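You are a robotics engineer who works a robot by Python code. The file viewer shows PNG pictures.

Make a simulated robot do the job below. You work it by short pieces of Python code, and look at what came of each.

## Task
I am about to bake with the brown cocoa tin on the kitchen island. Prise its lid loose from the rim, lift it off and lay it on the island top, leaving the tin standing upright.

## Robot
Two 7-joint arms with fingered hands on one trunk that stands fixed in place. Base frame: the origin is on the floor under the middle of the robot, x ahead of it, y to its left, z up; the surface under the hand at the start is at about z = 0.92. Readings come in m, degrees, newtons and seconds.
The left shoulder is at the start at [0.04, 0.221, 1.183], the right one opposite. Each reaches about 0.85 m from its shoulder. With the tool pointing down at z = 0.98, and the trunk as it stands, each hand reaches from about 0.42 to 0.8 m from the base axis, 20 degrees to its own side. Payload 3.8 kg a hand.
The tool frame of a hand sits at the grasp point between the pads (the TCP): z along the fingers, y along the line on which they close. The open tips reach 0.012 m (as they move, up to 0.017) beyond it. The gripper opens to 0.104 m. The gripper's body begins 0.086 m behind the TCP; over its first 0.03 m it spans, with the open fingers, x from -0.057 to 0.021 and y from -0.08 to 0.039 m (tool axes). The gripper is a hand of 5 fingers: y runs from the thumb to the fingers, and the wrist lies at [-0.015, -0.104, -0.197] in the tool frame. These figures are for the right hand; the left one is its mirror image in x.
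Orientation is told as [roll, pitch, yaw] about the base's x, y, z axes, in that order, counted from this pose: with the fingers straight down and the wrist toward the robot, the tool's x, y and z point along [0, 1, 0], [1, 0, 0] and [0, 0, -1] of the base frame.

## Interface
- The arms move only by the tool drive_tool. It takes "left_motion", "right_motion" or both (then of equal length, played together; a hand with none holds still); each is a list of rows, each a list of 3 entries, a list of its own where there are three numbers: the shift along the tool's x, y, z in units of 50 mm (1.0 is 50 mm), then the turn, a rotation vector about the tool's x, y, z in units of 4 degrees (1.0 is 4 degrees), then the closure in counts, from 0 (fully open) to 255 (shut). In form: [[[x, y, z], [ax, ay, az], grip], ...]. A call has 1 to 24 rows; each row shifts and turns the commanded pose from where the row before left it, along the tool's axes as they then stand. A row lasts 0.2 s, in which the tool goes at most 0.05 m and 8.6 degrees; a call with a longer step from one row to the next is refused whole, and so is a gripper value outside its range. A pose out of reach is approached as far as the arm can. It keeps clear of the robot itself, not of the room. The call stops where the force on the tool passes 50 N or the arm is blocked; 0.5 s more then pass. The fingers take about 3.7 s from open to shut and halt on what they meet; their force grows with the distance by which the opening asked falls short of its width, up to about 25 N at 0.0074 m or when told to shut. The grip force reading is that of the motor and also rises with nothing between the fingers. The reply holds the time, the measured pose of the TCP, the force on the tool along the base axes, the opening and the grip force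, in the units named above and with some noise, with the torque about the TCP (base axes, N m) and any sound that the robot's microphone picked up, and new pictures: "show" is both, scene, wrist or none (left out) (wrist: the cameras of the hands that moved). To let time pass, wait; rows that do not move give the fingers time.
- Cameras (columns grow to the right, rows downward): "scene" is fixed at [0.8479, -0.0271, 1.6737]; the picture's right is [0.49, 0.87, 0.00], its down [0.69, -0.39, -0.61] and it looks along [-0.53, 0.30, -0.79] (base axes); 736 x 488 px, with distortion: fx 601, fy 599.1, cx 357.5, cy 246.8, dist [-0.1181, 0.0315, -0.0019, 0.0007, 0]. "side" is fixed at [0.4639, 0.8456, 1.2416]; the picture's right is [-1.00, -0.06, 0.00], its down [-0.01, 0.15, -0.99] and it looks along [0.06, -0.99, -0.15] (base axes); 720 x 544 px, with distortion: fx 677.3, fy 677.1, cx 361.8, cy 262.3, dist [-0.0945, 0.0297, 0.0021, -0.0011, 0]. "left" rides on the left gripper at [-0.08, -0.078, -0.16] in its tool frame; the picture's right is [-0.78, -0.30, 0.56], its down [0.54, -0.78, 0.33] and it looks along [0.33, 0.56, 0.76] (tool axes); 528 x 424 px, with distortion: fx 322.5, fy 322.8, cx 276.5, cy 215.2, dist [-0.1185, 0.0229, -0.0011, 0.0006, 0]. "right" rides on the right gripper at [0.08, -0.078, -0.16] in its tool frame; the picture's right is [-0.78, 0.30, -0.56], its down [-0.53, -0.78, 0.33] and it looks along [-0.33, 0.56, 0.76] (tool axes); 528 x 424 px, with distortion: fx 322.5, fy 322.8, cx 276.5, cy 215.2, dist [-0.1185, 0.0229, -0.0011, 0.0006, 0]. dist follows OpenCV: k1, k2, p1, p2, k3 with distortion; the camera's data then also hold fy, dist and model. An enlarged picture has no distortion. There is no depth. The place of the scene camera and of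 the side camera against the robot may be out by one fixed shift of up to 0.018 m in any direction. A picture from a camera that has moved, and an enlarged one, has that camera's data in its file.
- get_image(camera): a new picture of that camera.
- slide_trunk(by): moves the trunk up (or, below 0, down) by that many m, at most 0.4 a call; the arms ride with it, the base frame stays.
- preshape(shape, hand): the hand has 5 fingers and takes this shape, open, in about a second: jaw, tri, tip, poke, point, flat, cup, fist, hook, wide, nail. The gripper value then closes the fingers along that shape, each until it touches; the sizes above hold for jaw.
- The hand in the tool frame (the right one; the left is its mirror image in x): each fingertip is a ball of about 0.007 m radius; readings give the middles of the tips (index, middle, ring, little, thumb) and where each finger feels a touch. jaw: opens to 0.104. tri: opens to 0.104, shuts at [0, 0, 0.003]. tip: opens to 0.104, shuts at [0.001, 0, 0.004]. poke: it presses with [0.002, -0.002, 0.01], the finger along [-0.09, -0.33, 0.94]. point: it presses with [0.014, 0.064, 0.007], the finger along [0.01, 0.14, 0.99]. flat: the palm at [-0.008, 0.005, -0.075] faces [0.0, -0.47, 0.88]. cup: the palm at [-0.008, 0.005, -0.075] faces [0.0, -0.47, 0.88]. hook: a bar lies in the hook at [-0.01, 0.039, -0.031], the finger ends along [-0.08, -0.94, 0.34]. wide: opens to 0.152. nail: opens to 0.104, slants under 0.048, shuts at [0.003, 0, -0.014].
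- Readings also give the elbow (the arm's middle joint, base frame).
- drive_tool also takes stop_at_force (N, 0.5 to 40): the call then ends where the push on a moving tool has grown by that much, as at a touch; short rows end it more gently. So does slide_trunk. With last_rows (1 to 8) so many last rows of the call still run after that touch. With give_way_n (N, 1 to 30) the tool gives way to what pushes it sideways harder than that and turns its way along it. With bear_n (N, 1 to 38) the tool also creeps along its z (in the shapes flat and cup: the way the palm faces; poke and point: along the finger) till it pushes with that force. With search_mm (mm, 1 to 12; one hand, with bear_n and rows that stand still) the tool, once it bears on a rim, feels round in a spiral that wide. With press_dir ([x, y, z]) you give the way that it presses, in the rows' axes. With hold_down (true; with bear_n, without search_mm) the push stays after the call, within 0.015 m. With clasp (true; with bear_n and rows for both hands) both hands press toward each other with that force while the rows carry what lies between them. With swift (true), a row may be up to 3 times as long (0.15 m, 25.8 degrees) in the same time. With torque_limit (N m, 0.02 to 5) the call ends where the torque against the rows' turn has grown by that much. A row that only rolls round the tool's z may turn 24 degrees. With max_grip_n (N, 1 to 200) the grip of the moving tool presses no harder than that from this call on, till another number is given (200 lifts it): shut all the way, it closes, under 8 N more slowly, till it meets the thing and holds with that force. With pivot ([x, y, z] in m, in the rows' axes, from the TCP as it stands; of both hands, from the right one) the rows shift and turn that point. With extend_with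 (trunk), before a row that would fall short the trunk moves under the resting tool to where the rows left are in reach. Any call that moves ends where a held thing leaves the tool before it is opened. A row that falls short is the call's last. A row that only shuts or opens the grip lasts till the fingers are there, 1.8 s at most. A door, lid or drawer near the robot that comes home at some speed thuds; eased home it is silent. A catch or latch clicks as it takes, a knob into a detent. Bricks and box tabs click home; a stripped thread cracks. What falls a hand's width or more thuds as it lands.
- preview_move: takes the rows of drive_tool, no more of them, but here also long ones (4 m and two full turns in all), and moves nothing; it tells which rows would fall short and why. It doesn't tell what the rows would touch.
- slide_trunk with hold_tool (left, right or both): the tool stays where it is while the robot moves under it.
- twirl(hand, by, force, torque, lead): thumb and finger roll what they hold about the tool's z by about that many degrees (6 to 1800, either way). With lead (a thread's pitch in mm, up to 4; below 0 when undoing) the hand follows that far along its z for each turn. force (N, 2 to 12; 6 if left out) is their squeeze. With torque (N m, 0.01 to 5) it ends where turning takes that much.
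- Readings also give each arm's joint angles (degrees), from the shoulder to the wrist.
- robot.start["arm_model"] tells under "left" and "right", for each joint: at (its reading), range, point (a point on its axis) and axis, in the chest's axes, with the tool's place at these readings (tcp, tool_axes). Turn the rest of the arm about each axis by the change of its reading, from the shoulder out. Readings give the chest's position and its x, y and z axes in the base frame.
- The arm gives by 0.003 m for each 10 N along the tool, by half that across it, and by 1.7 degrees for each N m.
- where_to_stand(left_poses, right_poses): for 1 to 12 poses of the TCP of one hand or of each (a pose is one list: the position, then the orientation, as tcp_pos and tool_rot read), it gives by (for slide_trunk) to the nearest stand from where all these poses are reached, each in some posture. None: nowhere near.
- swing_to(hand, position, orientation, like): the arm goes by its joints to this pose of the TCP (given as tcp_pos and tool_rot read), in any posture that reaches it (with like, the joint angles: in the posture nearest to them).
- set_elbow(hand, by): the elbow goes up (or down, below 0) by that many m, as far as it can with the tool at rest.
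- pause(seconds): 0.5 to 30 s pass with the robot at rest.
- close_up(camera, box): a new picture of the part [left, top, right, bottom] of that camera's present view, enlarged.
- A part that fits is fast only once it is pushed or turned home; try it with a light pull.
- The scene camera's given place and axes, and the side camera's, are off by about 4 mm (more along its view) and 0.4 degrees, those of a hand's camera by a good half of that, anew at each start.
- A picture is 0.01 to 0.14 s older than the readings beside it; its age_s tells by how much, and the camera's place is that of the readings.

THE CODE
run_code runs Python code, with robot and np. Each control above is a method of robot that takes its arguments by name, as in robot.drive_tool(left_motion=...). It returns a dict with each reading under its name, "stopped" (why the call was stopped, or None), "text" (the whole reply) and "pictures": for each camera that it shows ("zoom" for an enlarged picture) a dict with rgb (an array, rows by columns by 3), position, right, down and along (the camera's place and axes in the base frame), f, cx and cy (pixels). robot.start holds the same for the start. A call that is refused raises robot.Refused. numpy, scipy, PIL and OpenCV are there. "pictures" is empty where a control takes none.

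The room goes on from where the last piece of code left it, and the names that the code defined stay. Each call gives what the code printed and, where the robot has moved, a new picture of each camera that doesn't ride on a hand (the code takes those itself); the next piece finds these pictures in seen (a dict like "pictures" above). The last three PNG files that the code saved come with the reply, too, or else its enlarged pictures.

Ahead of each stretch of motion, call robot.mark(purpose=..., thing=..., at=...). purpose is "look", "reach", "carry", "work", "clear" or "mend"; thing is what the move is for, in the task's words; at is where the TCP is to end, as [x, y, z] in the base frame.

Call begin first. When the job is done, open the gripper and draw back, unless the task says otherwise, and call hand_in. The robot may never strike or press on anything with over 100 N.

Request:
begin()

```text
The code runs in /workdir/runs/start0.
time: 0.0
left_tcp_pos: [0.458, 0.3921, 1.198]
left_tool_rot: [-0.1, 0.1, -0.1]
left_force: [0.9, -0.1, 0.4]
left_wrist_torque: [0.01, 0.0, -0.03]
left_gripper_width: 0.1034
left_gripper_force: 0.0
left_shape: jaw
left_fingertips: [[-0.0058, 0.058, 0.0036], [0.0109, 0.059, 0.0039], [0.0283, 0.0608, 0.0006], [0.043, 0.0575, -0.019], [-0.0009, -0.0585, 0.0015]]
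left_joint angles: [64.9, 68.7, -13.2, 105.9, 73.3, -104.7, 20.2]
left_elbow: [0.1506, 0.4921, 1.1485]
right_tcp_pos: [0.5948, -0.029, 1.1849]
right_tool_rot: [0.0, -0.1, -0.1]
right_force: [0.3, 0.1, -0.2]
right_wrist_torque: [0.02, -0.01, -0.01]
right_gripper_width: 0.1034
right_gripper_force: 0.0
right_shape: jaw
right_fingertips: [[0.0062, 0.0578, 0.0026], [-0.011, 0.0591, 0.0039], [-0.028, 0.0589, 0.0002], [-0.0423, 0.0566, -0.0185], [-0.0002, -0.0585, 0.002]]
right_joint angles: [103.6, 17.8, -66.3, 76.6, -120.3, 95.7, -128.7]
right_elbow: [0.3234, -0.284, 1.2332]
trunk travel left (down, up): [-0.259, 0.197]
chest position: [-0.0001, -0.0003, 1.1873]
chest axes: [[0.9946, -0.0004, -0.1037], [0.0004, 1.0, -0.0001], [0.1037, 0.0001, 0.9946]]
at 0 s; pictures: scene, side
```

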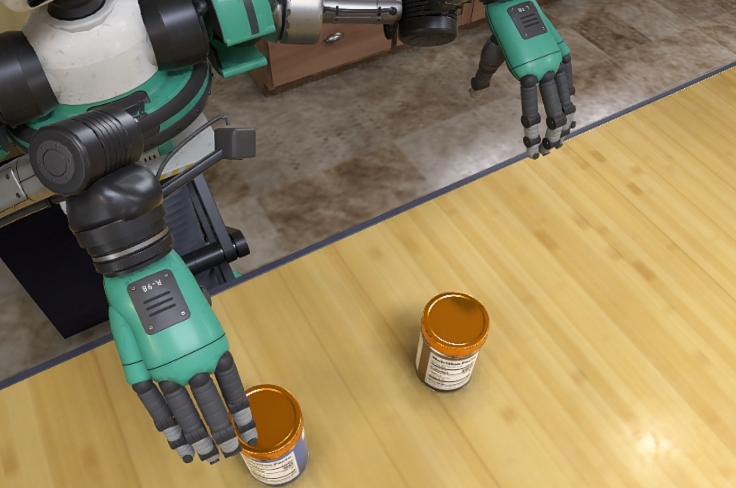

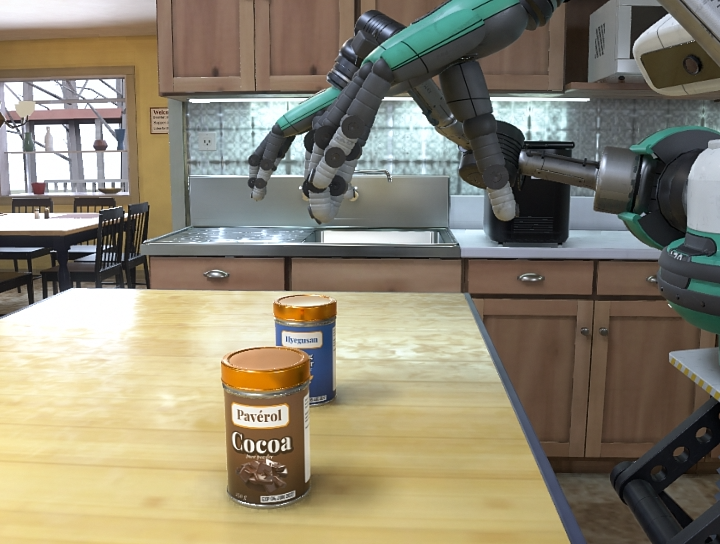

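```python
print(robot.start.keys())
for k,v in robot.start['pictures'].items():
    print(k,{a:b for a,b in v.items() if a!='rgb'})
print(robot.start['arm_model'])
z1=robot.close_up(camera='side',box=[190,330,350,520])
z2=robot.close_up(camera='scene',box=[390,275,520,405])
for z in (z1,z2):
    print({a:(b if a!='rgb' else b.shape) for a,b in z['pictures']['zoom'].items()})
```

```text
dict_keys(['stopped', 'text', 'time', 'left_tcp_pos', 'left_tool_rot', 'left_force', 'left_wrist_torque', 'left_gripper_width', 'left_gripper_force', 'left_shape', 'left_fingertips', 'left_joint angles', 'left_elbow', 'right_tcp_pos', 'right_tool_rot', 'right_force', 'right_wrist_torque', 'right_gripper_width', 'right_gripper_force', 'right_shape', 'right_fingertips', 'right_joint angles', 'right_elbow', 'trunk travel left (down, up)', 'chest position', 'chest axes', 'pictures', 'arm_model'])
scene {'position': array([ 0.8479, -0.0271,  1.6737]), 'right': array([0.4925, 0.8703, 0.    ]), 'down': array([ 0.6893, -0.3901, -0.6105]), 'along': array([-0.5313,  0.3007, -0.792 ]), 'f': 601.0, 'cx': 357.5, 'cy': 246.8, 'fy': 599.1, 'dist': array([-0.1181,  0.0315, -0.0019,  0.0007,  0.    ]), 'model': 'radial', 'age_s': 0.015}
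right {'position': array([0.5181, 0.0508, 1.3446]), 'right': array([ 0.2966, -0.7769,  0.5553]), 'down': array([-0.7773, -0.5343, -0.3322]), 'along': array([ 0.5548, -0.3331, -0.7624]), 'f': 322.5, 'cx': 276.5, 'cy': 215.2, 'fy': 322.8, 'dist': array([-0.1185,  0.0229, -0.0011,  0.0006,  0.    ]), 'model': 'radial', 'age_s': 0.032}
left {'position': array([0.3804, 0.3103, 1.3582]), 'right': array([-0.2974, -0.7755, -0.5569]), 'down': array([-0.7765,  0.5359, -0.3315]), 'along': array([ 0.5555,  0.3338, -0.7615]), 'f': 322.5, 'cx': 276.5, 'cy': 215.2, 'fy': 322.8, 'dist': array([-0.1185,  0.0229, -0.0011,  0.0006,  0.    ]), 'model': 'radial', 'age_s': 0.018}
side {'position': array([0.4639, 0.8456, 1.2416]), 'right': array([-0.998 , -0.0635,  0.    ]), 'down': array([-0.0096,  0.151 , -0.9885]), 'along': array([ 0.0628, -0.9865, -0.1513]), 'f': 677.3, 'cx': 361.8, 'cy': 262.3, 'fy': 677.1, 'dist': array([-0.0945,  0.0297,  0.0021, -0.0011,  0.    ]), 'model': 'radial', 'age_s': 0.025}
{'left': {'at': [64.95, 68.66, -13.18, 105.89, 73.27, -104.71, 20.23], 'range': [[-66.0, 170.0], [-23.0, 147.0], [-147.0, 147.0], [2.0, 144.0], [-164.0, 164.0], [-115.0, 115.0], [-172.0, 172.0]], 'point': [[0.0397, 0.152, 0.0002], [0.0397, 0.221, 0.0003], [0.0686, 0.3026, -0.0132], [0.1538, 0.4905, -0.0213], [0.2197, 0.4812, 0.0652], [0.3292, 0.4065, 0.2445], [0.3667, 0.4065, 0.2043]], 'axis': [[0.0, -1.0, -0.0001], [0.4232, -0.0001, 0.906], [-0.3297, -0.9314, 0.1539], [0.7252, -0.3543, -0.5904], [-0.4911, 0.3349, -0.8042], [-0.2534, -0.9381, -0.2359], [-0.6814, 0.0, 0.7319]], 'slides': [False, False, False, False, False, False, False], 'tcp': [0.4535, 0.3915, 0.0592], 'tool_axes': [[0.0004, 1.0, 0.0003], [0.9946, -0.0004, 0.1038], [0.1038, 0.0003, -0.9946]]}, 'right': {'at': [103.62, 17.84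, -66.33, 76.58, -120.32, 95.68, -128.67], 'range': [[-66.0, 170.0], [-23.0, 147.0], [-147.0, 147.0], [2.0, 144.0], [-164.0, 164.0], [-115.0, 115.0], [-172.0, 172.0]], 'point': [[0.0397, -0.1522, 0.0002], [0.0397, -0.2212, 0.0002], [0.1207, -0.2481, 0.0199], [0.3151, -0.2849, 0.0792], [0.3812, -0.2182, 0.1346], [0.4678, -0.0449, 0.2452], [0.5052, -0.0449, 0.2049]], 'axis': [[0.0, -1.0, -0.0001], [0.2357, 0.0001, -0.9718], [0.9251, -0.3064, 0.2243], [-0.3354, -0.3822, 0.8611], [0.3881, 0.7768, 0.4959], [-0.5717, 0.625, -0.5316], [0.681, 0.0, -0.7323]], 'slides': [False, False, False, False, False, False, False], 'tcp': [0.592, -0.0299, 0.0598], 'tool_axes': [[0.0001, 1.0, 0.0001], [0.9947, -0.0001, 0.1031], [0.1031, 0.0, -0.9947]]}}
{'position': array([0.4639, 0.8456, 1.2416]), 'right': array([-0.998 , -0.0635,  0.    ]), 'down': array([-0.0096,  0.151 , -0.9885]), 'along': array([ 0.0628, -0.9865, -0.1513]), 'f': 1906.4, 'cx': 622.2, 'cy': -190.7, 'age_s': 0.025, 'rgb': (546, 720, 3)}
{'position': array([ 0.8479, -0.0271,  1.6737]), 'right': array([0.4925, 0.8703, 0.    ]), 'down': array([ 0.6893, -0.3901, -0.6105]), 'along': array([-0.5313,  0.3007, -0.792 ]), 'f': 2191.7, 'cx': 7.2, 'cy': -103.4, 'age_s': 0.015, 'rgb': (486, 736, 3)}
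at 0 s; pictures: 002_zoom.png, 003_zoom.png
```

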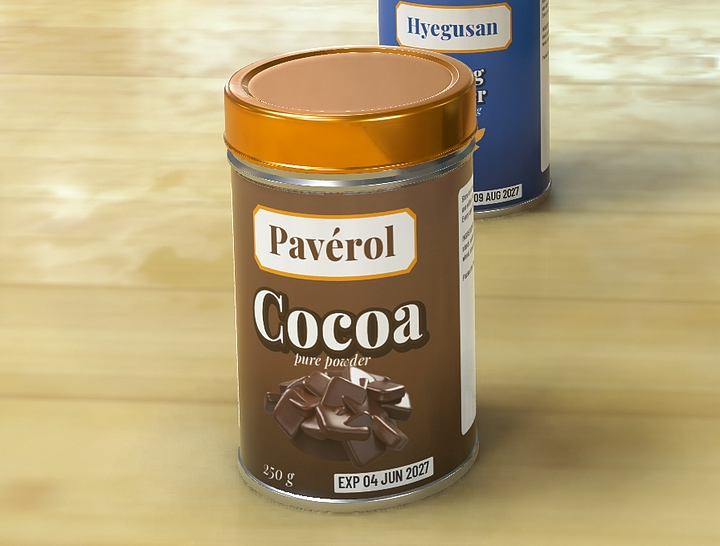

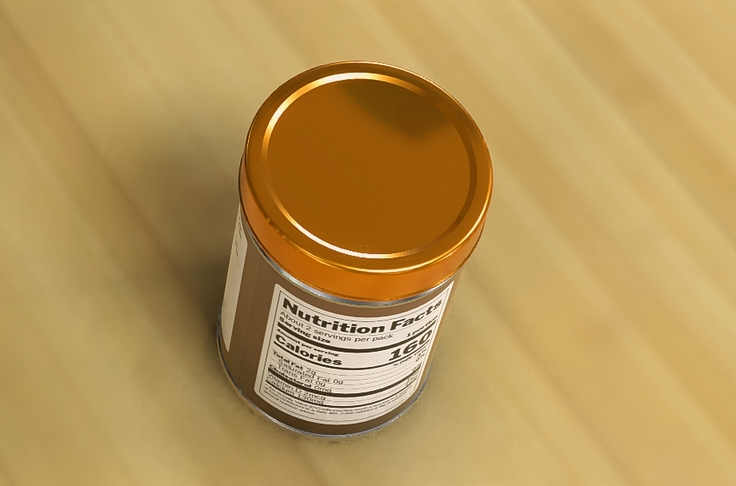

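```python
from PIL import Image
import cv2
Z={}
Z['side']=z1['pictures']['zoom'];Z['scene']=z2['pictures']['zoom']
L=robot.get_image(camera='left')['pictures']['left'];Rr=robot.get_image(camera='right')['pictures']['right']
Image.fromarray(np.hstack([L['rgb'],Rr['rgb']])).save('hands.png')
z3=robot.close_up(camera='side',box=[205,335,325,425])['pictures']['zoom']
Image.fromarray(z3['rgb']).save('z3.png')
print({a:(b if a!='rgb' else b.shape) for a,b in z3.items()})
```

```text
{'position': array([0.4639, 0.8456, 1.2416]), 'right': array([-0.998 , -0.0635,  0.    ]), 'down': array([-0.0096,  0.151 , -0.9885]), 'along': array([ 0.0628, -0.9865, -0.1513]), 'f': 4022.8, 'cx': 938.7, 'cy': -430.0, 'age_s': 0.025, 'rgb': (546, 720, 3)}
at 0 s; pictures: hands.png, z3.png
```

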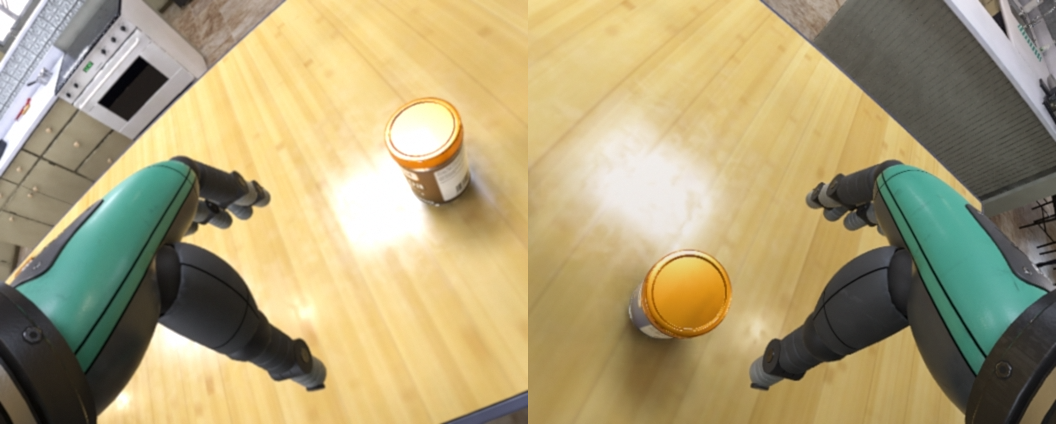

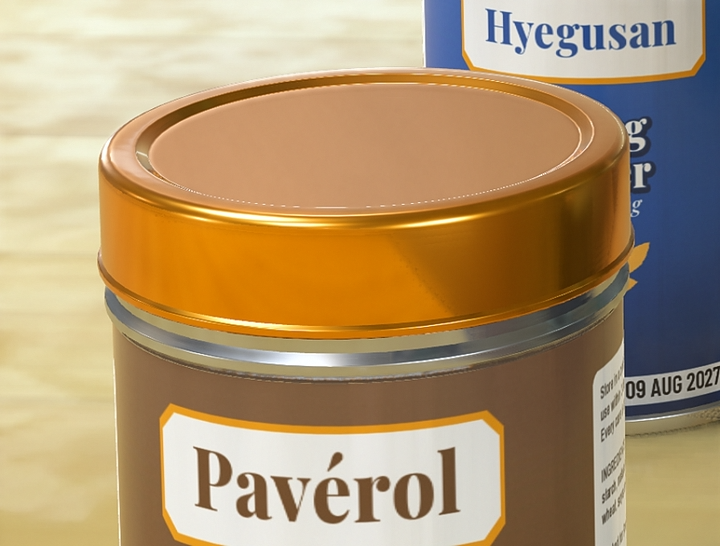

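```python
zl=robot.close_up(camera='left',box=[360,85,500,215])['pictures']['zoom']
Image.fromarray(zl['rgb']).save('zl.png')
print({a:(b if a!='rgb' else b.shape) for a,b in zl.items()})
def ray(c,u,v):
    if 'dist' in c:
        K=np.array([[c['f'],0,c['cx']],[0,c['fy'],c['cy']],[0,0,1.]])
        x,y=cv2.undistortPoints(np.array([[[u,v]]],float),K,np.array(c['dist']))[0,0]
    else: x,y=(u-c['cx'])/c['f'],(v-c['cy'])/c['f']
    d=np.array(c['along'])+x*np.array(c['right'])+y*np.array(c['down'])
    return np.array(c['position']),d/np.linalg.norm(d)
def proj(c,P):
    P=np.atleast_2d(P)-c['position']
    x=P@c['right']/(P@c['along']);y=P@c['down']/(P@c['along'])
    if 'dist' in c:
        k1,k2,p1,p2,k3=c['dist'];r2=x*x+y*y;s=1+k1*r2+k2*r2*r2
        x,y=x*s+2*p1*x*y+p2*(r2+2*x*x),y*s+p1*(r2+2*y*y)+2*p2*x*y
    return np.c_[c['cx']+c['f']*x,c['cy']+c.get('fy',c['f'])*y]
def tri(rs):
    A=sum(np.eye(3)-np.outer(d,d) for o,d in rs);b=sum((np.eye(3)-np.outer(d,d))@o for o,d in rs)
    p=np.linalg.solve(A,b);return p,[np.linalg.norm(np.cross(p-o,d)) for o,d in rs]
def onz(c,u,v,z):
    o,d=ray(c,u,v);return o+d*(z-o[2])/d[2]
S=robot.start['pictures']
print(tri([ray(Z['scene'],368,165),ray(z3,364,141),ray(L,424,130)]))
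print(tri([ray(S['scene'],268,418),ray(S['side'],305,301),ray(Rr,688-528,293)]))
```

```text
{'position': array([0.3804, 0.3103, 1.3582]), 'right': array([-0.2974, -0.7755, -0.5569]), 'down': array([-0.7765,  0.5359, -0.3315]), 'along': array([ 0.5555,  0.3338, -0.7615]), 'f': 977.8, 'cx': -229.3, 'cy': 424.9, 'age_s': 0.018, 'rgb': (425, 528, 3)}
(array([0.58723991, 0.25330094, 1.05833419]), [np.float64(0.0012963536155703023), np.float64(0.00400957581453786), np.float64(0.004838839882096423)])
(array([0.58917376, 0.00560899, 1.06126052]), [np.float64(0.0034817100100527705), np.float64(0.00117620558910112), np.float64(0.003906850415893205)])
at 0 s; pictures: zl.png
```

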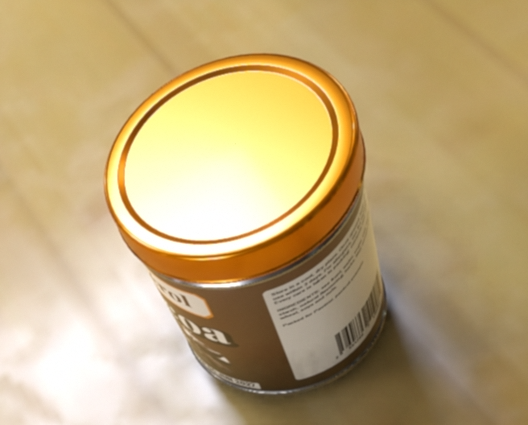

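```python
from scipy.optimize import least_squares
from scipy.spatial.transform import Rotation as Ro
th=np.linspace(0,2*np.pi,1441)
def circ(x,y,z,r): return np.c_[x+r*np.cos(th),y+r*np.sin(th),np.full_like(th,z)]
def shifted(c,s):
    c=dict(c);c['position']=np.array(c['position'])+s;return c
obs=[('z3','top',[(99,160),(130,119),(200,89),(280,73),(380,67),(480,72),(570,91),(620,118)]),
('z3','low',[(97,262),(150,310),(240,333),(330,339),(430,334),(530,314),(600,283),(635,240)]),
('side','bot',[(239,470),(262,494),(300,507),(355,513),(410,507),(455,490),(479,462)]),
('scene','top',[(247,130),(275,89),(320,66),(360,61),(410,70),(455,100),(484,140)]),
('scene','low',[(240,200),(262,248),(300,281),(350,299),(400,299),(445,281)]),
('scene','bot',[(217,345),(235,390),(270,422),(320,438),(370,432),(405,411)]),
('zl','top',[(105,175),(120,130),(160,88),(210,62),(265,54),(315,65),(348,95)]),
('zl','low',[(125,240),(160,274),(210,284),(260,275),(310,250),(350,205)]),
('zl','bot',[(195,360),(225,386),(270,396),(320,385),(360,356),(385,315)])]
cams={'z3':z3,'side':Z['side'],'scene':Z['scene'],'zl':zl}
def model(p):
    x,y,zt,zlw,zb,rt,rl,rb=p[:8]
    return {'top':circ(x,y,zt,rt),'low':circ(x,y,zlw,rl),'bot':circ(x,y,zb,rb)}
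def cam(n,p):
    if n=='zl': return shifted(zl,p[17:20])
    return shifted(cams[n],p[8:11]+(p[11:14] if n=='scene' else p[14:17]))
def res(p):
    m=model(p);r=[]
    for n,k,pts in obs:
        c=cam(n,p);uv=proj(c,m[k]);dist=np.linalg.norm(c['position']-[.587,.253,1.0])
        cont=uv.astype(np.float64)
        for q in pts:
            d=np.linalg.norm(cont-q,axis=1);i=np.argmin(d[:-1]);t=cont[i+1]-cont[i];t/=np.linalg.norm(t)
            e=q-cont[i];r.append((t[0]*e[1]-t[1]*e[0])*dist/c['f']/0.0005)
    r+=list(p[8:11]/0.009)+list(p[11:17]/0.005)+list(p[17:20]/0.003)+[(p[4]-0.92)/0.004]
    return np.array(r)
p0=np.r_[.587,.253,1.058,1.04,.925,.04,.041,.04,np.zeros(12)]
so=least_squares(res,p0,diff_step=None,x_scale=0.001);p=so.x
print(p.round(4),so.cost)
ims=[]
for n in cams:
    im=cams[n]['rgb'].copy()
    for k,c in model(p).items():
        for u,v in proj(cam(n,p),c)[::12]: cv2.circle(im,(int(round(u)),int(round(v))),1,(0,255,0),-1)
    ims.append(cv2.resize(im,(720,540)))
Image.fromarray(np.vstack([np.hstack(ims[:2]),np.hstack(ims[2:])])).save('fit.png')
```

```text
[ 5.9290e-01  2.5300e-01  1.0469e+00  1.0301e+00  9.2020e-01  4.0100e-02
  4.0500e-02  3.9800e-02  5.3000e-03 -5.5000e-03 -1.0500e-02  1.5000e-03
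  2.4000e-03  3.1000e-03  1.0000e-04 -4.1000e-03 -6.3000e-03 -4.0000e-04
  3.0000e-04  5.0000e-04] 28.285176408425535
at 0 s; pictures: fit.png
```

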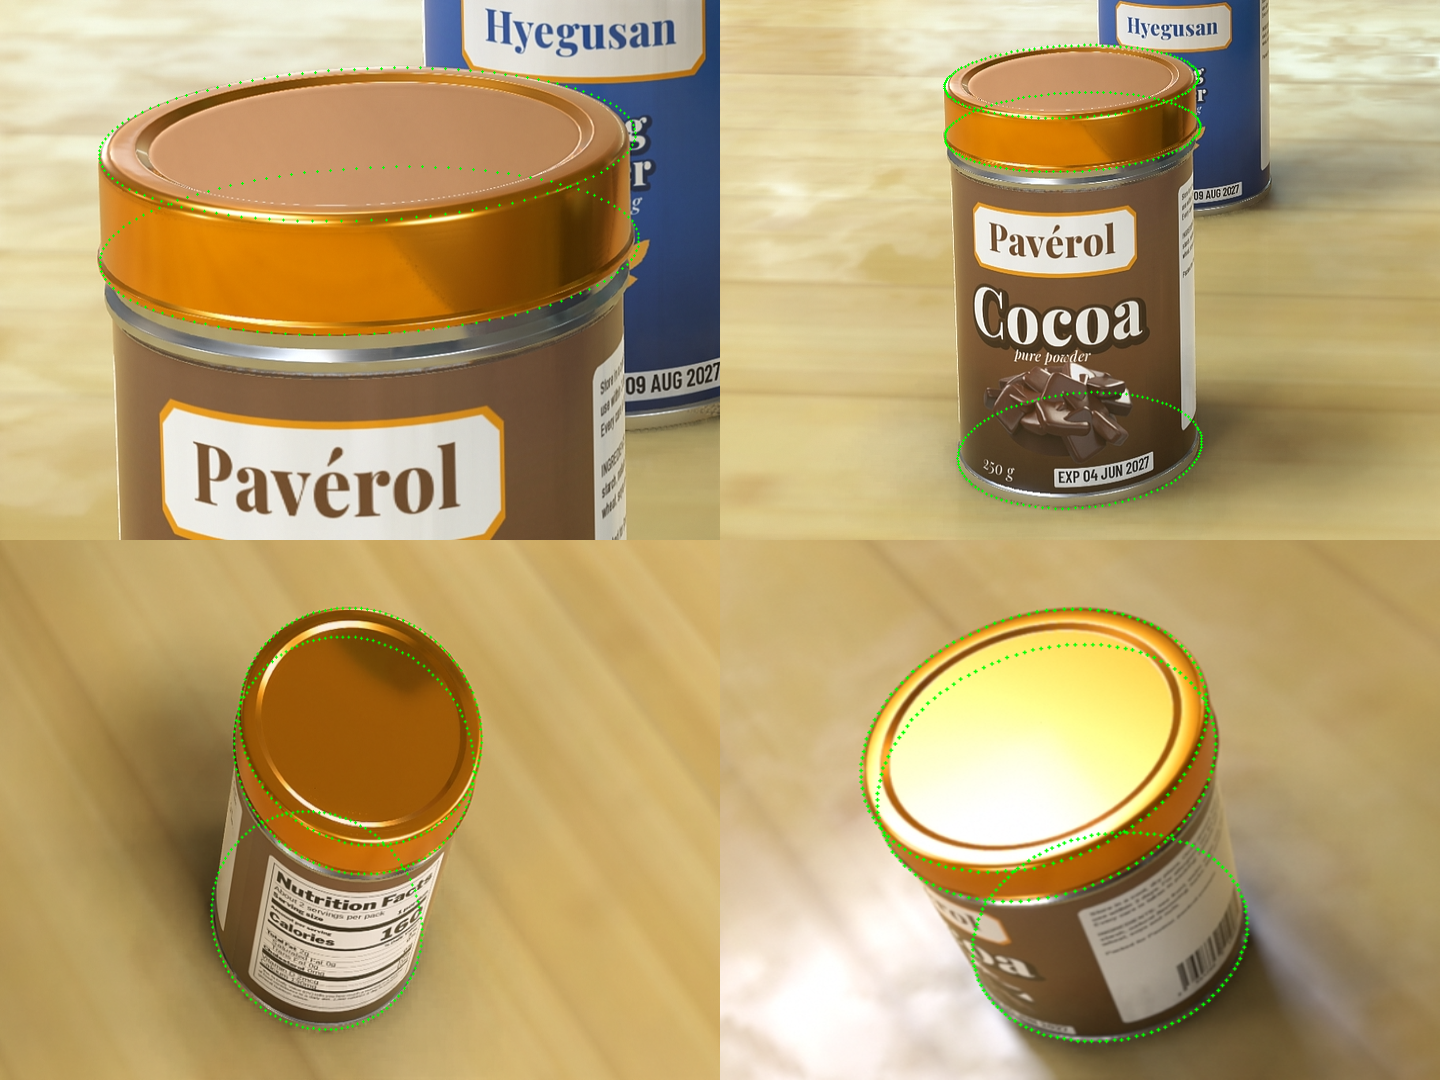

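```python
R0=np.array([[0,1,0],[1,0,0],[0,0,-1.]]).T
def Rm(rpy): return Ro.from_euler('xyz',rpy,degrees=True).as_matrix()@R0
def rpy(R): return Ro.from_matrix(R@R0.T).as_euler('xyz',degrees=True)
def pose(r,h): return np.array(r[h+'_tcp_pos']),Rm(r[h+'_tool_rot'])
def tips(r,h):
    P,R=pose(r,h);return P+np.array(r[h+'_fingertips'])@R.T
sh={'scene':p[8:11]+p[11:14],'side':p[8:11]+p[14:17]}
st=robot.start
print('edge',[onz(shifted(S['scene'],sh['scene']),u,v,0.92).round(3) for u,v in [(0,383),(300,251),(520,157),(730,63)]])
out=[]
for cn,box in [('side',[230,100,540,250]),('scene',[440,40,620,180]),('scene',[130,370,310,487])]:
    z=robot.close_up(camera=cn,box=box)['pictures']['zoom'];im=z['rgb'].copy()
    for h in('left','right'):
        T=tips(st,h)
        for t,(u,v) in zip(T,proj(shifted(z,sh[cn]),T)):
            cv2.circle(im,(int(u),int(v)),int(0.007*z['f']/((t-z['position'])@z['along'])),(255,0,0),1)
    Image.fromarray(im).save(f'c{len(out)}.png');out.append(z)
print(robot.where_to_stand(left_poses=[[.593,.253,1.045,0,0,-30],[.593,.253,1.11,0,0,-30],[.58,.42,.935,0,0,-10]],right_poses=[[.555,.185,1.0,70,0,-30],[.6,.265,.985,70,0,-30]])['text'])
```

```text
edge [array([ 0.319, -0.298,  0.92 ]), array([0.317, 0.171, 0.92 ]), array([0.32 , 0.607, 0.92 ]), array([0.313, 1.217, 0.92 ])]
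by: -0.1
at 0 s; pictures: scene, side, c0.png, c1.png, c2.png
```

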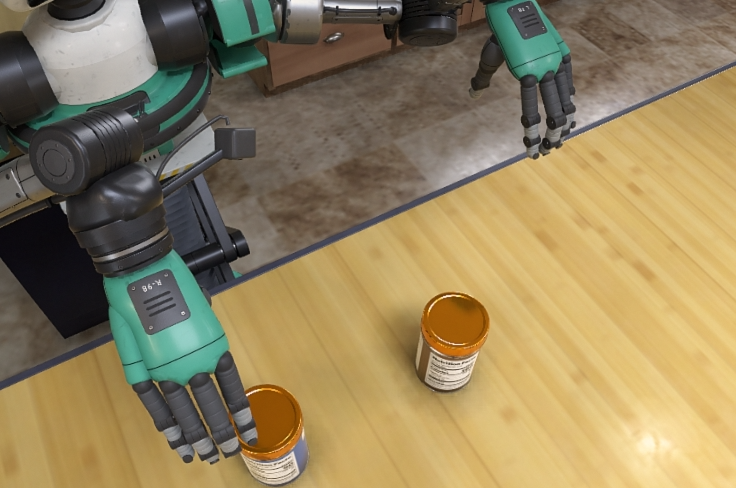

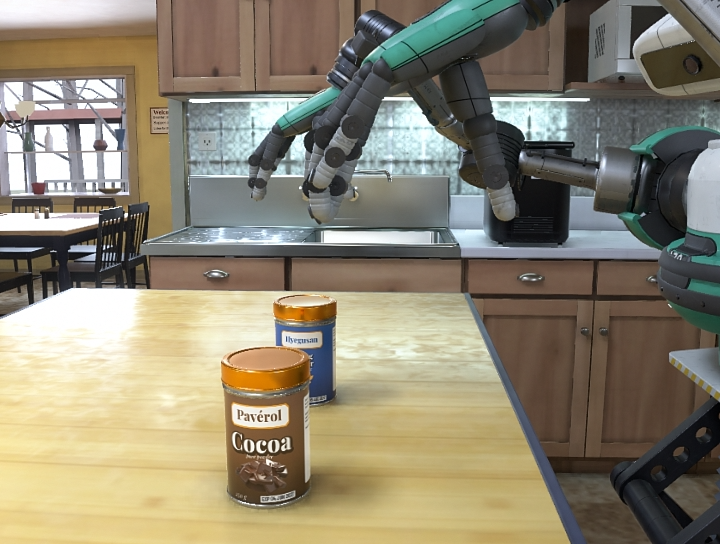

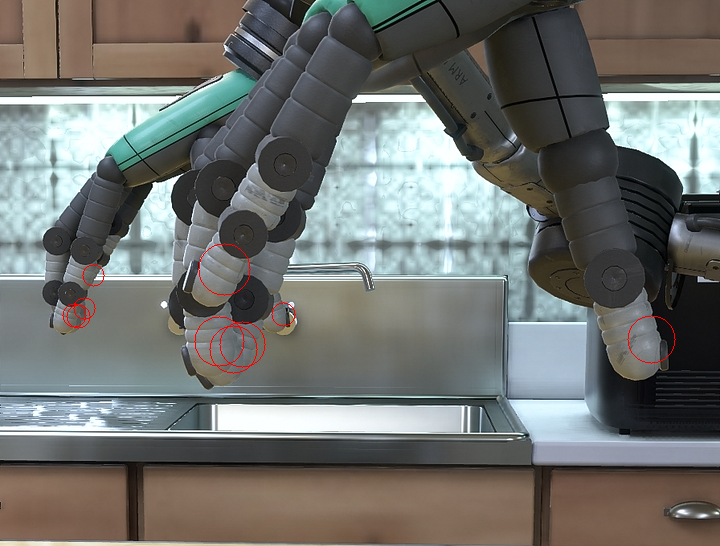

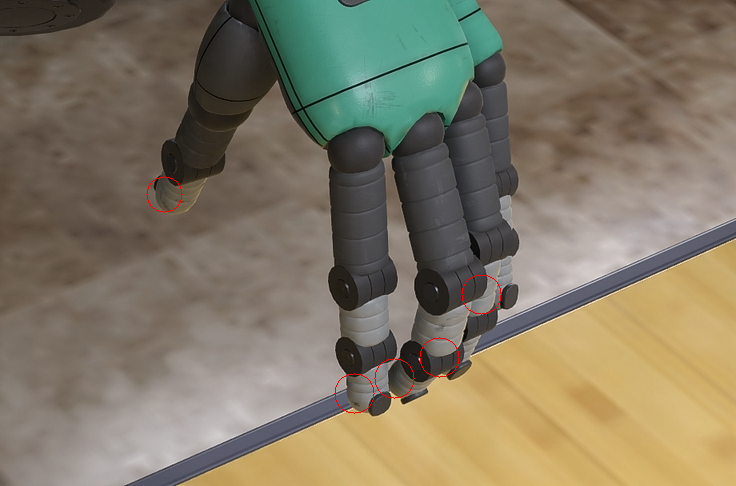

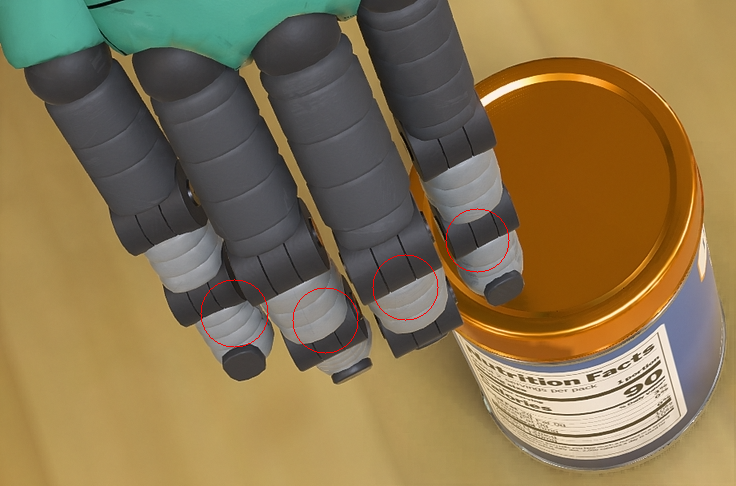

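```python
TL=tips(st,'left');TR=tips(st,'right')
tipobs=[('side',out[0],TL[4],(636,356)),('side',out[0],TL[1],(215,364)),('side',out[0],TL[3],(213,285)),('side',out[0],TR[4],(284,324)),('side',out[0],TR[0],(67,322)),
('scene',out[1],TL[4],(168,196)),('scene',out[1],TL[0],(364,397)),('scene',out[2],TR[0],(238,343)),('scene',out[2],TR[3],(490,272))]
def adj(c,s,w):
    c=shifted(c,s);Q=Ro.from_rotvec(w).as_matrix()
    for k in('right','down','along'):c[k]=Q@c[k]
    return c
def camk(kind,c,p):
    if kind=='left': return adj(c,p[17:20],p[26:29])
    if kind=='scene': return adj(c,p[8:11]+p[11:14],p[20:23])
    return adj(c,p[8:11]+p[14:17],p[23:26])
def cam(n,p): return camk({'z3':'side','side':'side','scene':'scene','zl':'left'}[n],cams[n],p)
def res2(p):
    r=list(res(p))
    for kind,c,T,uv in tipobs:
        c=camk(kind,c,p);r+=list((proj(c,T)[0]-uv)*np.linalg.norm(T-c['position'])/c['f']/0.0015)
    return np.r_[r,p[20:26]/0.005,p[26:29]/0.003]
so=least_squares(res2,np.r_[p[:20],np.zeros(9)],x_scale=0.001);p=so.x
np.set_printoptions(suppress=True,precision=4,linewidth=160)
print(p,so.cost);print(np.sqrt(np.diag(np.linalg.inv(so.jac.T@so.jac)))[:8])

def rows_from(P,R,poses,grip):
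    rows=[]
    for i,(Q,Rq) in enumerate(poses):
        g=grip[i] if hasattr(grip,'__len__') else grip
        rows.append([(R.T@(Q-P)/0.05).tolist(),(np.degrees(Ro.from_matrix(R.T@Rq).as_rotvec())/4).tolist(),int(round(g))]);P,R=Q,Rq
    return rows
def slerp(A,B,s): return A@Ro.from_rotvec(s*Ro.from_matrix(A.T@B).as_rotvec()).as_matrix()
def bez(pts,s):
    pts=[np.array(q,float) for q in pts]
    while len(pts)>1: pts=[a+(b-a)*s for a,b in zip(pts,pts[1:])]
    return pts[0]
def ease(t): return 0.3*t+0.7*(3*t*t-2*t**3)
def path(pts,A,B,n,rend=1.0): return [(bez(pts,ease(i/n)),slerp(A,B,ease(min(1,i/n/rend)))) for i in range(1,n+1)]
PR,RR=pose(st,'right');PL,RL=pose(st,'left')
for roll,yaw in [(70,-30),(70,-20),(60,-30),(60,-15),(70,-45),(55,-40)]:
    B=Rm([roll,0,yaw]);G=np.array([.589,.253,.99])+0.012*B[:,2]
    ps=path([PR,G-0.14*B[:,2],G],RR,B,16,0.8)
    print(roll,yaw,robot.preview_move(right_motion=rows_from(PR,RR,ps,0))['text'])
for yaw in(0,-30,-50):
    ps=path([PL,[.589,.253,1.2],[.589,.253,1.047]],RL,Rm([0,0,yaw]),12)
    print('L',yaw,robot.preview_move(left_motion=rows_from(PL,RL,ps,0))['text'])
```

```text
[ 0.5894  0.2506  1.0526  1.0358  0.9272  0.0391  0.0399  0.0386 -0.0025 -0.0134 -0.015  -0.0034  0.0037 -0.0049  0.0026 -0.0078  0.0002 -0.0002 -0.0014
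 -0.0011  0.0123 -0.0004 -0.0108 -0.0007 -0.0028  0.0051 -0.0053 -0.0019 -0.0003] 1477.628904081312
[0.0007 0.0009 0.0009 0.0009 0.0013 0.0003 0.0002 0.0003]
70 -30 every row is in reach
right fingertips at the last pose, as now bent (base frame): [[0.647, 0.238, 0.991], [0.645, 0.233, 0.974], [0.641, 0.224, 0.96], [0.627, 0.206, 0.952], [0.544, 0.293, 0.986]]
70 -20 right hand would fall short: row 12 (row 12: joint 3, 5 at its end (1 is at the shoulder); short by 0.01 m and 3.0 degrees; another posture of the arm reaches the last pose; with extend_with the robot looks for a place from which the rows are in reach)
right fingertips at the last pose, as now bent (base frame): [[0.648, 0.248, 0.991], [0.648, 0.243, 0.974], [0.644, 0.234, 0.96], [0.635, 0.213, 0.952], [0.537, 0.285, 0.986]]
60 -30 every row is in reach
right fingertips at the last pose, as now bent (base frame): [[0.647, 0.237, 0.988], [0.644, 0.23, 0.973], [0.638, 0.22, 0.96], [0.624, 0.2, 0.956], [0.543, 0.292, 0.983]]
60 -15 every row is in reach
right fingertips at the last pose, as now bent (base frame): [[0.649, 0.253, 0.988], [0.648, 0.245, 0.973], [0.645, 0.234, 0.96], [0.636, 0.211, 0.957], [0.535, 0.279, 0.984]]
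70 -45 every row is in reach
right fingertips at the last pose, as now bent (base frame): [[0.641, 0.223, 0.991], [0.638, 0.218, 0.974], [0.632, 0.212, 0.96], [0.614, 0.197, 0.952], [0.556, 0.303, 0.986]]
55 -40 every row is in reach
right fingertips at the last pose, as now bent (base frame): [[0.643, 0.227, 0.987], [0.638, 0.219, 0.972], [0.63, 0.209, 0.96], [0.613, 0.192, 0.959], [0.551, 0.299, 0.982]]
L 0 every row is in reach
left fingertips at the last pose, as now bent (base frame): [[0.647, 0.247, 1.045], [0.648, 0.264, 1.044], [0.649, 0.281, 1.048], [0.646, 0.296, 1.067], [0.53, 0.253, 1.046]]
L -30 every row is in reach
left fingertips at the last pose, as now bent (base frame): [[0.636, 0.219, 1.045], [0.646, 0.233, 1.044], [0.655, 0.247, 1.048], [0.66, 0.262, 1.067], [0.538, 0.282, 1.046]]
L -50 every row is in reach
left fingertips at the last pose, as now bent (base frame): [[0.622, 0.205, 1.045], [0.635, 0.215, 1.044], [0.649, 0.225, 1.048], [0.658, 0.237, 1.067], [0.551, 0.298, 1.046]]
at 0 s; pictures: scene, side
```

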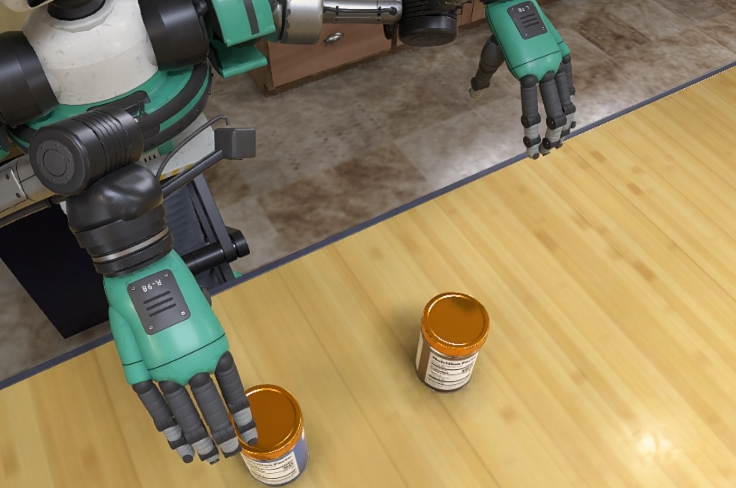

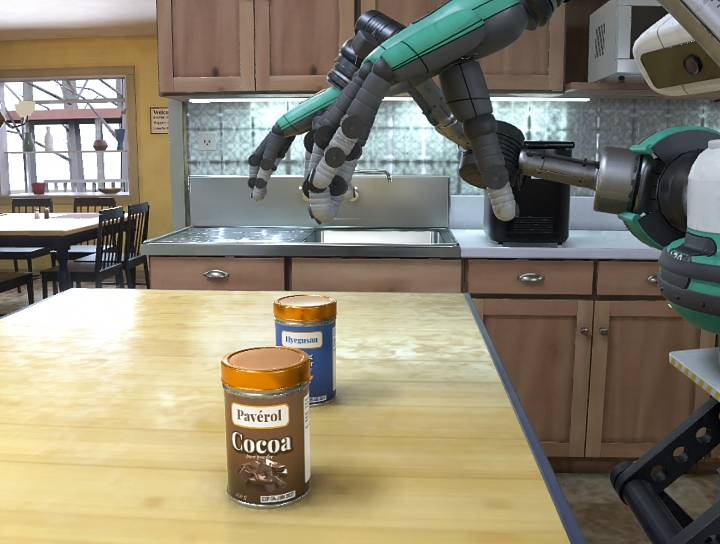

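```python
tipobs[-2]=('scene',out[2],TR[3],(238,343));tipobs[-1]=('scene',out[2],TR[0],(490,272))
so=least_squares(res2,np.r_[p0,np.zeros(9)],x_scale=0.001);p=so.x
print(p,so.cost);print(np.sqrt(np.diag(np.linalg.inv(so.jac.T@so.jac)))[:8]);print(res2(p)[-27:].round(1))
C=np.array([p[0],p[1],0])
for roll,yaw,ly in [(65,-35,-30),(65,-35,-15),(65,-35,-45),(70,-35,-35)]:
    B=Rm([roll,0,yaw]);G=C+[0,0,.99]+0.012*B[:,2]
    ps=path([PR,G-0.16*B[:,2],G],RR,B,16,0.8)
    pl=path([PL,C+[0,0,1.2],C+[0,0,1.047]],RL,Rm([0,0,ly]),16)
    r=robot.preview_move(right_motion=rows_from(PR,RR,ps,0),left_motion=rows_from(PL,RL,pl,0))
    print(roll,yaw,ly,r['text'],r.keys())
```

```text
[ 0.5905  0.2512  1.051   1.0341  0.924   0.0398  0.0404  0.0396 -0.0008 -0.0057 -0.0079 -0.0013  0.0046  0.0021  0.0011 -0.0064 -0.0046 -0.0015 -0.0002
  0.0029 -0.004  -0.0058 -0.0032  0.0013 -0.003   0.0035 -0.0042  0.0008 -0.0001] 31.348586710826634
[0.0007 0.0009 0.0009 0.0009 0.0013 0.0003 0.0002 0.0003]
[ 0.8 -0.6  0.9  0.1 -0.7  0.1 -1.6 -1.1  1.2  0.1  0.5  0.4 -0.5  0.4  0.6  0.3 -0.5 -0.6 -0.8 -1.2 -0.6  0.3 -0.6  0.7 -1.4  0.3 -0. ]
65 -35 -30 every row is in reach
left fingertips at the last pose, as now bent (base frame): [[0.638, 0.217, 1.045], [0.647, 0.231, 1.044], [0.657, 0.246, 1.048], [0.661, 0.26, 1.067], [0.539, 0.281, 1.046]]
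right fingertips at the last pose, as now bent (base frame): [[0.647, 0.23, 0.989], [0.644, 0.224, 0.973], [0.638, 0.216, 0.96], [0.623, 0.197, 0.954], [0.549, 0.294, 0.984]] dict_keys(['stopped', 'text', 'every row is in reach', 'left fingertips at the last pose, as now bent (base frame)', 'right fingertips at the last pose, as now bent (base frame)', 'pictures'])
65 -35 -15 every row is in reach
left fingertips at the last pose, as now bent (base frame): [[0.645, 0.231, 1.045], [0.65, 0.247, 1.044], [0.656, 0.263, 1.048], [0.657, 0.278, 1.067], [0.533, 0.266, 1.046]]
right fingertips at the last pose, as now bent (base frame): [[0.647, 0.23, 0.989], [0.644, 0.224, 0.973], [0.638, 0.216, 0.96], [0.623, 0.197, 0.954], [0.549, 0.294, 0.984]] dict_keys(['stopped', 'text', 'every row is in reach', 'left fingertips at the last pose, as now bent (base frame)', 'right fingertips at the last pose, as now bent (base frame)', 'pictures'])
65 -35 -45 every row is in reach
left fingertips at the last pose, as now bent (base frame): [[0.628, 0.206, 1.045], [0.64, 0.218, 1.044], [0.653, 0.229, 1.048], [0.661, 0.242, 1.067], [0.549, 0.293, 1.046]]
right fingertips at the last pose, as now bent (base frame): [[0.647, 0.23, 0.989], [0.644, 0.224, 0.973], [0.638, 0.216, 0.96], [0.623, 0.197, 0.954], [0.549, 0.294, 0.984]] dict_keys(['stopped', 'text', 'every row is in reach', 'left fingertips at the last pose, as now bent (base frame)', 'right fingertips at the last pose, as now bent (base frame)', 'pictures'])
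70 -35 -35 every row is in reach
left fingertips at the last pose, as now bent (base frame): [[0.635, 0.213, 1.045], [0.645, 0.227, 1.044], [0.656, 0.24, 1.048], [0.662, 0.254, 1.067], [0.542, 0.285, 1.046]]
right fingertips at the last pose, as now bent (base frame): [[0.647, 0.23, 0.991], [0.645, 0.226, 0.974], [0.639, 0.218, 0.96], [0.625, 0.2, 0.952], [0.549, 0.295, 0.985]] dict_keys(['stopped', 'text', 'every row is in reach', 'left fingertips at the last pose, as now bent (base frame)', 'right fingertips at the last pose, as now bent (base frame)', 'pictures'])
at 0 s; pictures: scene, side
```

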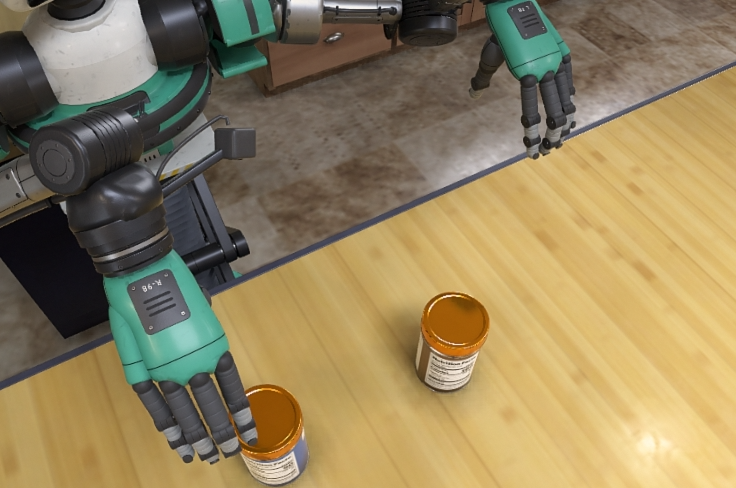

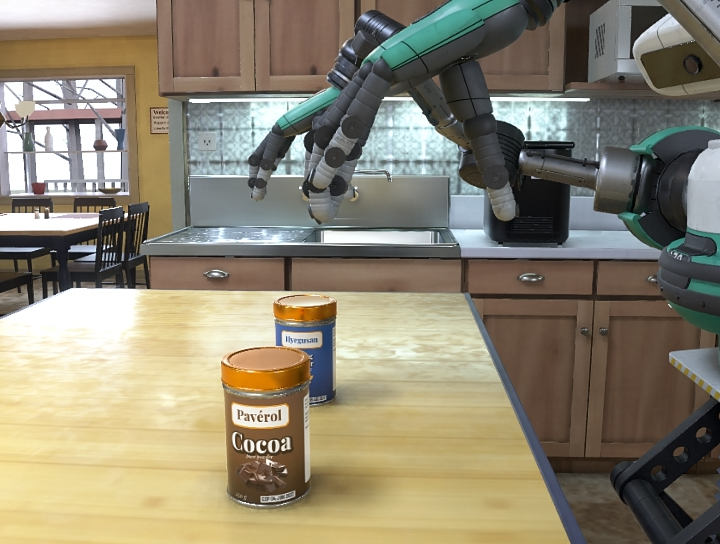

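```python
blue=tri([ray(camk('scene',S['scene'],p),268,418),ray(camk('side',S['side'],p),305,301),ray(Rr,688-528,293)]);print(blue)
BL=blue[0]
def handpts(h):
    sx=1 if h=='right' else -1;pts=[]
    def cap(a,b,r):
        for s in np.linspace(0,1,8): q=np.array(a)*(1-s)+np.array(b)*s;pts.append([q[0]*sx,q[1],q[2],r])
    for t,k in [([.006,.061,.003],[.015,.04,-.075]),([-.011,.063,.004],[-.007,.04,-.08]),([-.028,.063,0],[-.028,.035,-.08]),([-.043,.057,-.019],[-.048,.02,-.09])]:
        cap(t,k,.011);cap(k,[-.015,-.04,-.125],.022)
    cap([0,-.06,.002],[0,-.035,-.06],.011);cap([0,-.035,-.06],[0,-.025,-.1],.02)
    cap([-.015,-.05,-.13],[-.015,-.104,-.197],.05);cap([.08,-.078,-.16],[.08,-.078,-.16],.03)
    return np.array(pts)
def clear(h,ps):
    H=handpts(h);o=[]
    for P,R in ps:
        W=P+H[:,:3]@R.T;row=[]
        for c in(BL,C):
            dr=np.linalg.norm(W[:,:2]-c[:2],axis=1)-.041;dz=W[:,2]-1.053
            row.append(np.min(np.where((dr>0)&(dz>0),np.hypot(dr,dz),np.maximum(dr,dz))-H[:,3]))
        o.append(row+[np.min(W[:,2]-H[:,3])-.924])
    return np.array(o)
BR=Rm([65,0,-35]);G=C+[0,0,.992]+0.012*BR[:,2];PRE=G-0.075*BR[:,2]
BLf=Rm([0,0,-20]);HOV=C+[0,0,1.095]-0.005*BLf[:,0]
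n=15
ps=path([PR,[.53,.06,1.17],PRE-0.05*BR[:,2],PRE],RR,BR,n)
pl=path([PL,HOV+[0,0,.09],HOV],RL,BLf,n)
print(G,PRE);print(clear('right',ps));print(clear('left',pl).min(0))
rr,rl=rows_from(PR,RR,ps,0),rows_from(PL,RL,pl,0)
print(max(np.linalg.norm(a[0]) for a in rr),max(np.linalg.norm(a[1])*4 for a in rr))
print(robot.preview_move(right_motion=rr,left_motion=rl)['text'])
```

```text
(array([0.5909, 0.0036, 1.0508]), [np.float64(0.0024362158953493526), np.float64(0.0013341154565464511), np.float64(0.0031857075096915284)])
[0.5968 0.2601 0.9869] [0.5578 0.2045 1.0186]
[[0.119  0.255  0.2447]
 [0.1138 0.2432 0.2413]
 [0.1065 0.2271 0.2339]
 [0.0968 0.2071 0.223 ]
 [0.0818 0.1837 0.2086]
 [0.0632 0.158  0.1913]
 [0.043  0.1311 0.1709]
 [0.0278 0.105  0.1485]
 [0.0241 0.0815 0.1266]
 [0.0354 0.0626 0.1066]
 [0.0399 0.0494 0.0892]
 [0.0462 0.0401 0.0742]
 [0.0531 0.0338 0.0634]
 [0.0578 0.03   0.0565]
 [0.0606 0.0281 0.0527]]
[0.175  0.0331 0.156 ]
0.6149121120793477 6.547500970884813
every row is in reach
left fingertips at the last pose, as now bent (base frame): [[0.641, 0.221, 1.093], [0.648, 0.237, 1.092], [0.655, 0.252, 1.096], [0.657, 0.268, 1.115], [0.533, 0.267, 1.094]]
right fingertips at the last pose, as now bent (base frame): [[0.608, 0.175, 1.023], [0.605, 0.169, 1.007], [0.599, 0.16, 0.993], [0.584, 0.142, 0.988], [0.51, 0.239, 1.018]]
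at 0 s; pictures: scene, side
```

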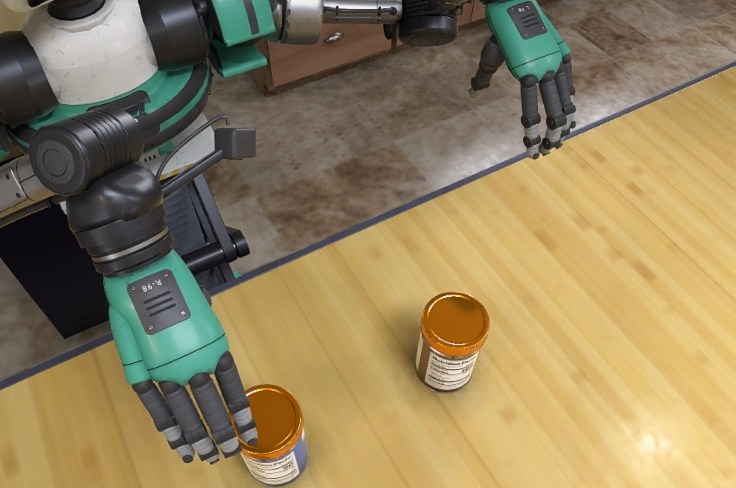

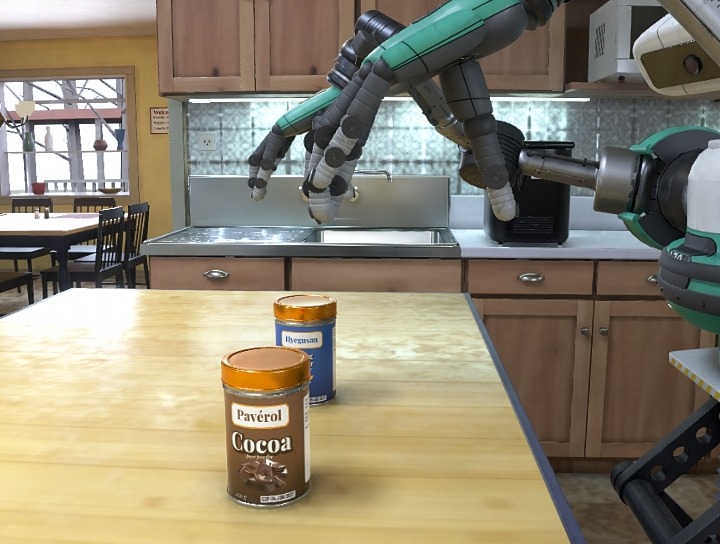

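```python
ps=path([PR,[.535,.09,1.18],PRE-0.05*BR[:,2],PRE],RR,BR,n)
def inter(pr,pl):
    A,B=handpts('right'),handpts('left');o=[]
    for (P,R),(Q,T) in zip(pr,pl):
        a=P+A[:,:3]@R.T;b=Q+B[:,:3]@T.T
        o.append((np.linalg.norm(a[:,None]-b[None],axis=2)-A[:,3][:,None]-B[:,3][None]).min())
    return np.array(o)
print(clear('right',ps).min(0),inter(ps,pl))
rr=rows_from(PR,RR,ps,0)
pv=robot.preview_move(right_motion=rr,left_motion=rl)['text'];print(pv[:200])
if pv.startswith('every row') and inter(ps,pl).min()>0.02 and clear('right',ps).min()>0.02:
    robot.mark(purpose='reach',thing='brown cocoa tin and its lid',at=G.tolist())
    r=robot.drive_tool(right_motion=rr,left_motion=rl,show='wrist');print(r['text'])
    W=r['pictures'];Image.fromarray(np.hstack([W['left']['rgb'],W['right']['rgb']])).save('hands.png')
```

```text
[0.0318 0.0281 0.0527] [0.2173 0.1908 0.1591 0.1253 0.093  0.0658 0.0474 0.0397 0.041  0.0468 0.0529 0.0573 0.0594 0.0597 0.0593]
every row is in reach
left fingertips at the last pose, as now bent (base frame): [[0.641, 0.221, 1.093], [0.648, 0.237, 1.092], [0.655, 0.252, 1.096], [0.657, 0.268, 1.115], [0.533, 0.267, 1.094]]
ri
time: 3.5
left_tcp_pos: [0.5902, 0.2471, 1.0968]
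left_tool_rot: [0.4, -0.1, -19.8]
left_force: [-0.2, -0.4, 0.0]
left_wrist_torque: [-0.01, 0.0, -0.03]
left_gripper_width: 0.1034
left_gripper_force: 0.1
left_shape: jaw
left_fingertips: [[-0.0058, 0.058, 0.0036], [0.0109, 0.059, 0.0039], [0.0283, 0.0608, 0.0006], [0.043, 0.0575, -0.019], [-0.0009, -0.0585, 0.0015]]
left_joint angles: [70.5, 44.5, -34.5, 91.7, 61.8, -89.2, 9.2]
left_elbow: [0.246, 0.4119, 1.1094]
right_tcp_pos: [0.5566, 0.2037, 1.0178]
right_tool_rot: [64.9, 0.3, -34.9]
right_force: [0.2, 0.9, 0.5]
right_wrist_torque: [-0.02, 0.02, 0.01]
right_gripper_width: 0.1035
right_gripper_force: 0.0
right_shape: jaw
right_fingertips: [[0.0062, 0.0578, 0.0026], [-0.011, 0.0591, 0.0039], [-0.028, 0.0589, 0.0002], [-0.0423, 0.0566, -0.0185], [-0.0002, -0.0585, 0.002]]
right_joint angles: [96.8, 2.1, -106.2, 91.7, -163.7, 69.8, -5.1]
right_elbow: [0.3323, -0.2027, 1.1805]
left joints allow a turn about the tool's z of: [90.0, -140.0]
right joints allow a turn about the tool's z of: [280.0, -30.0]
trunk travel left (down, up): [-0.259, 0.197]
chest position: [0.0003, 0.0005, 1.1878]
chest axes: [[0.9947, -0.0001, -0.1031], [0.0, 1.0, -0.0002], [0.1031, 0.0002, 0.9947]]
at 4 s; pictures: scene, side, hands.png
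```

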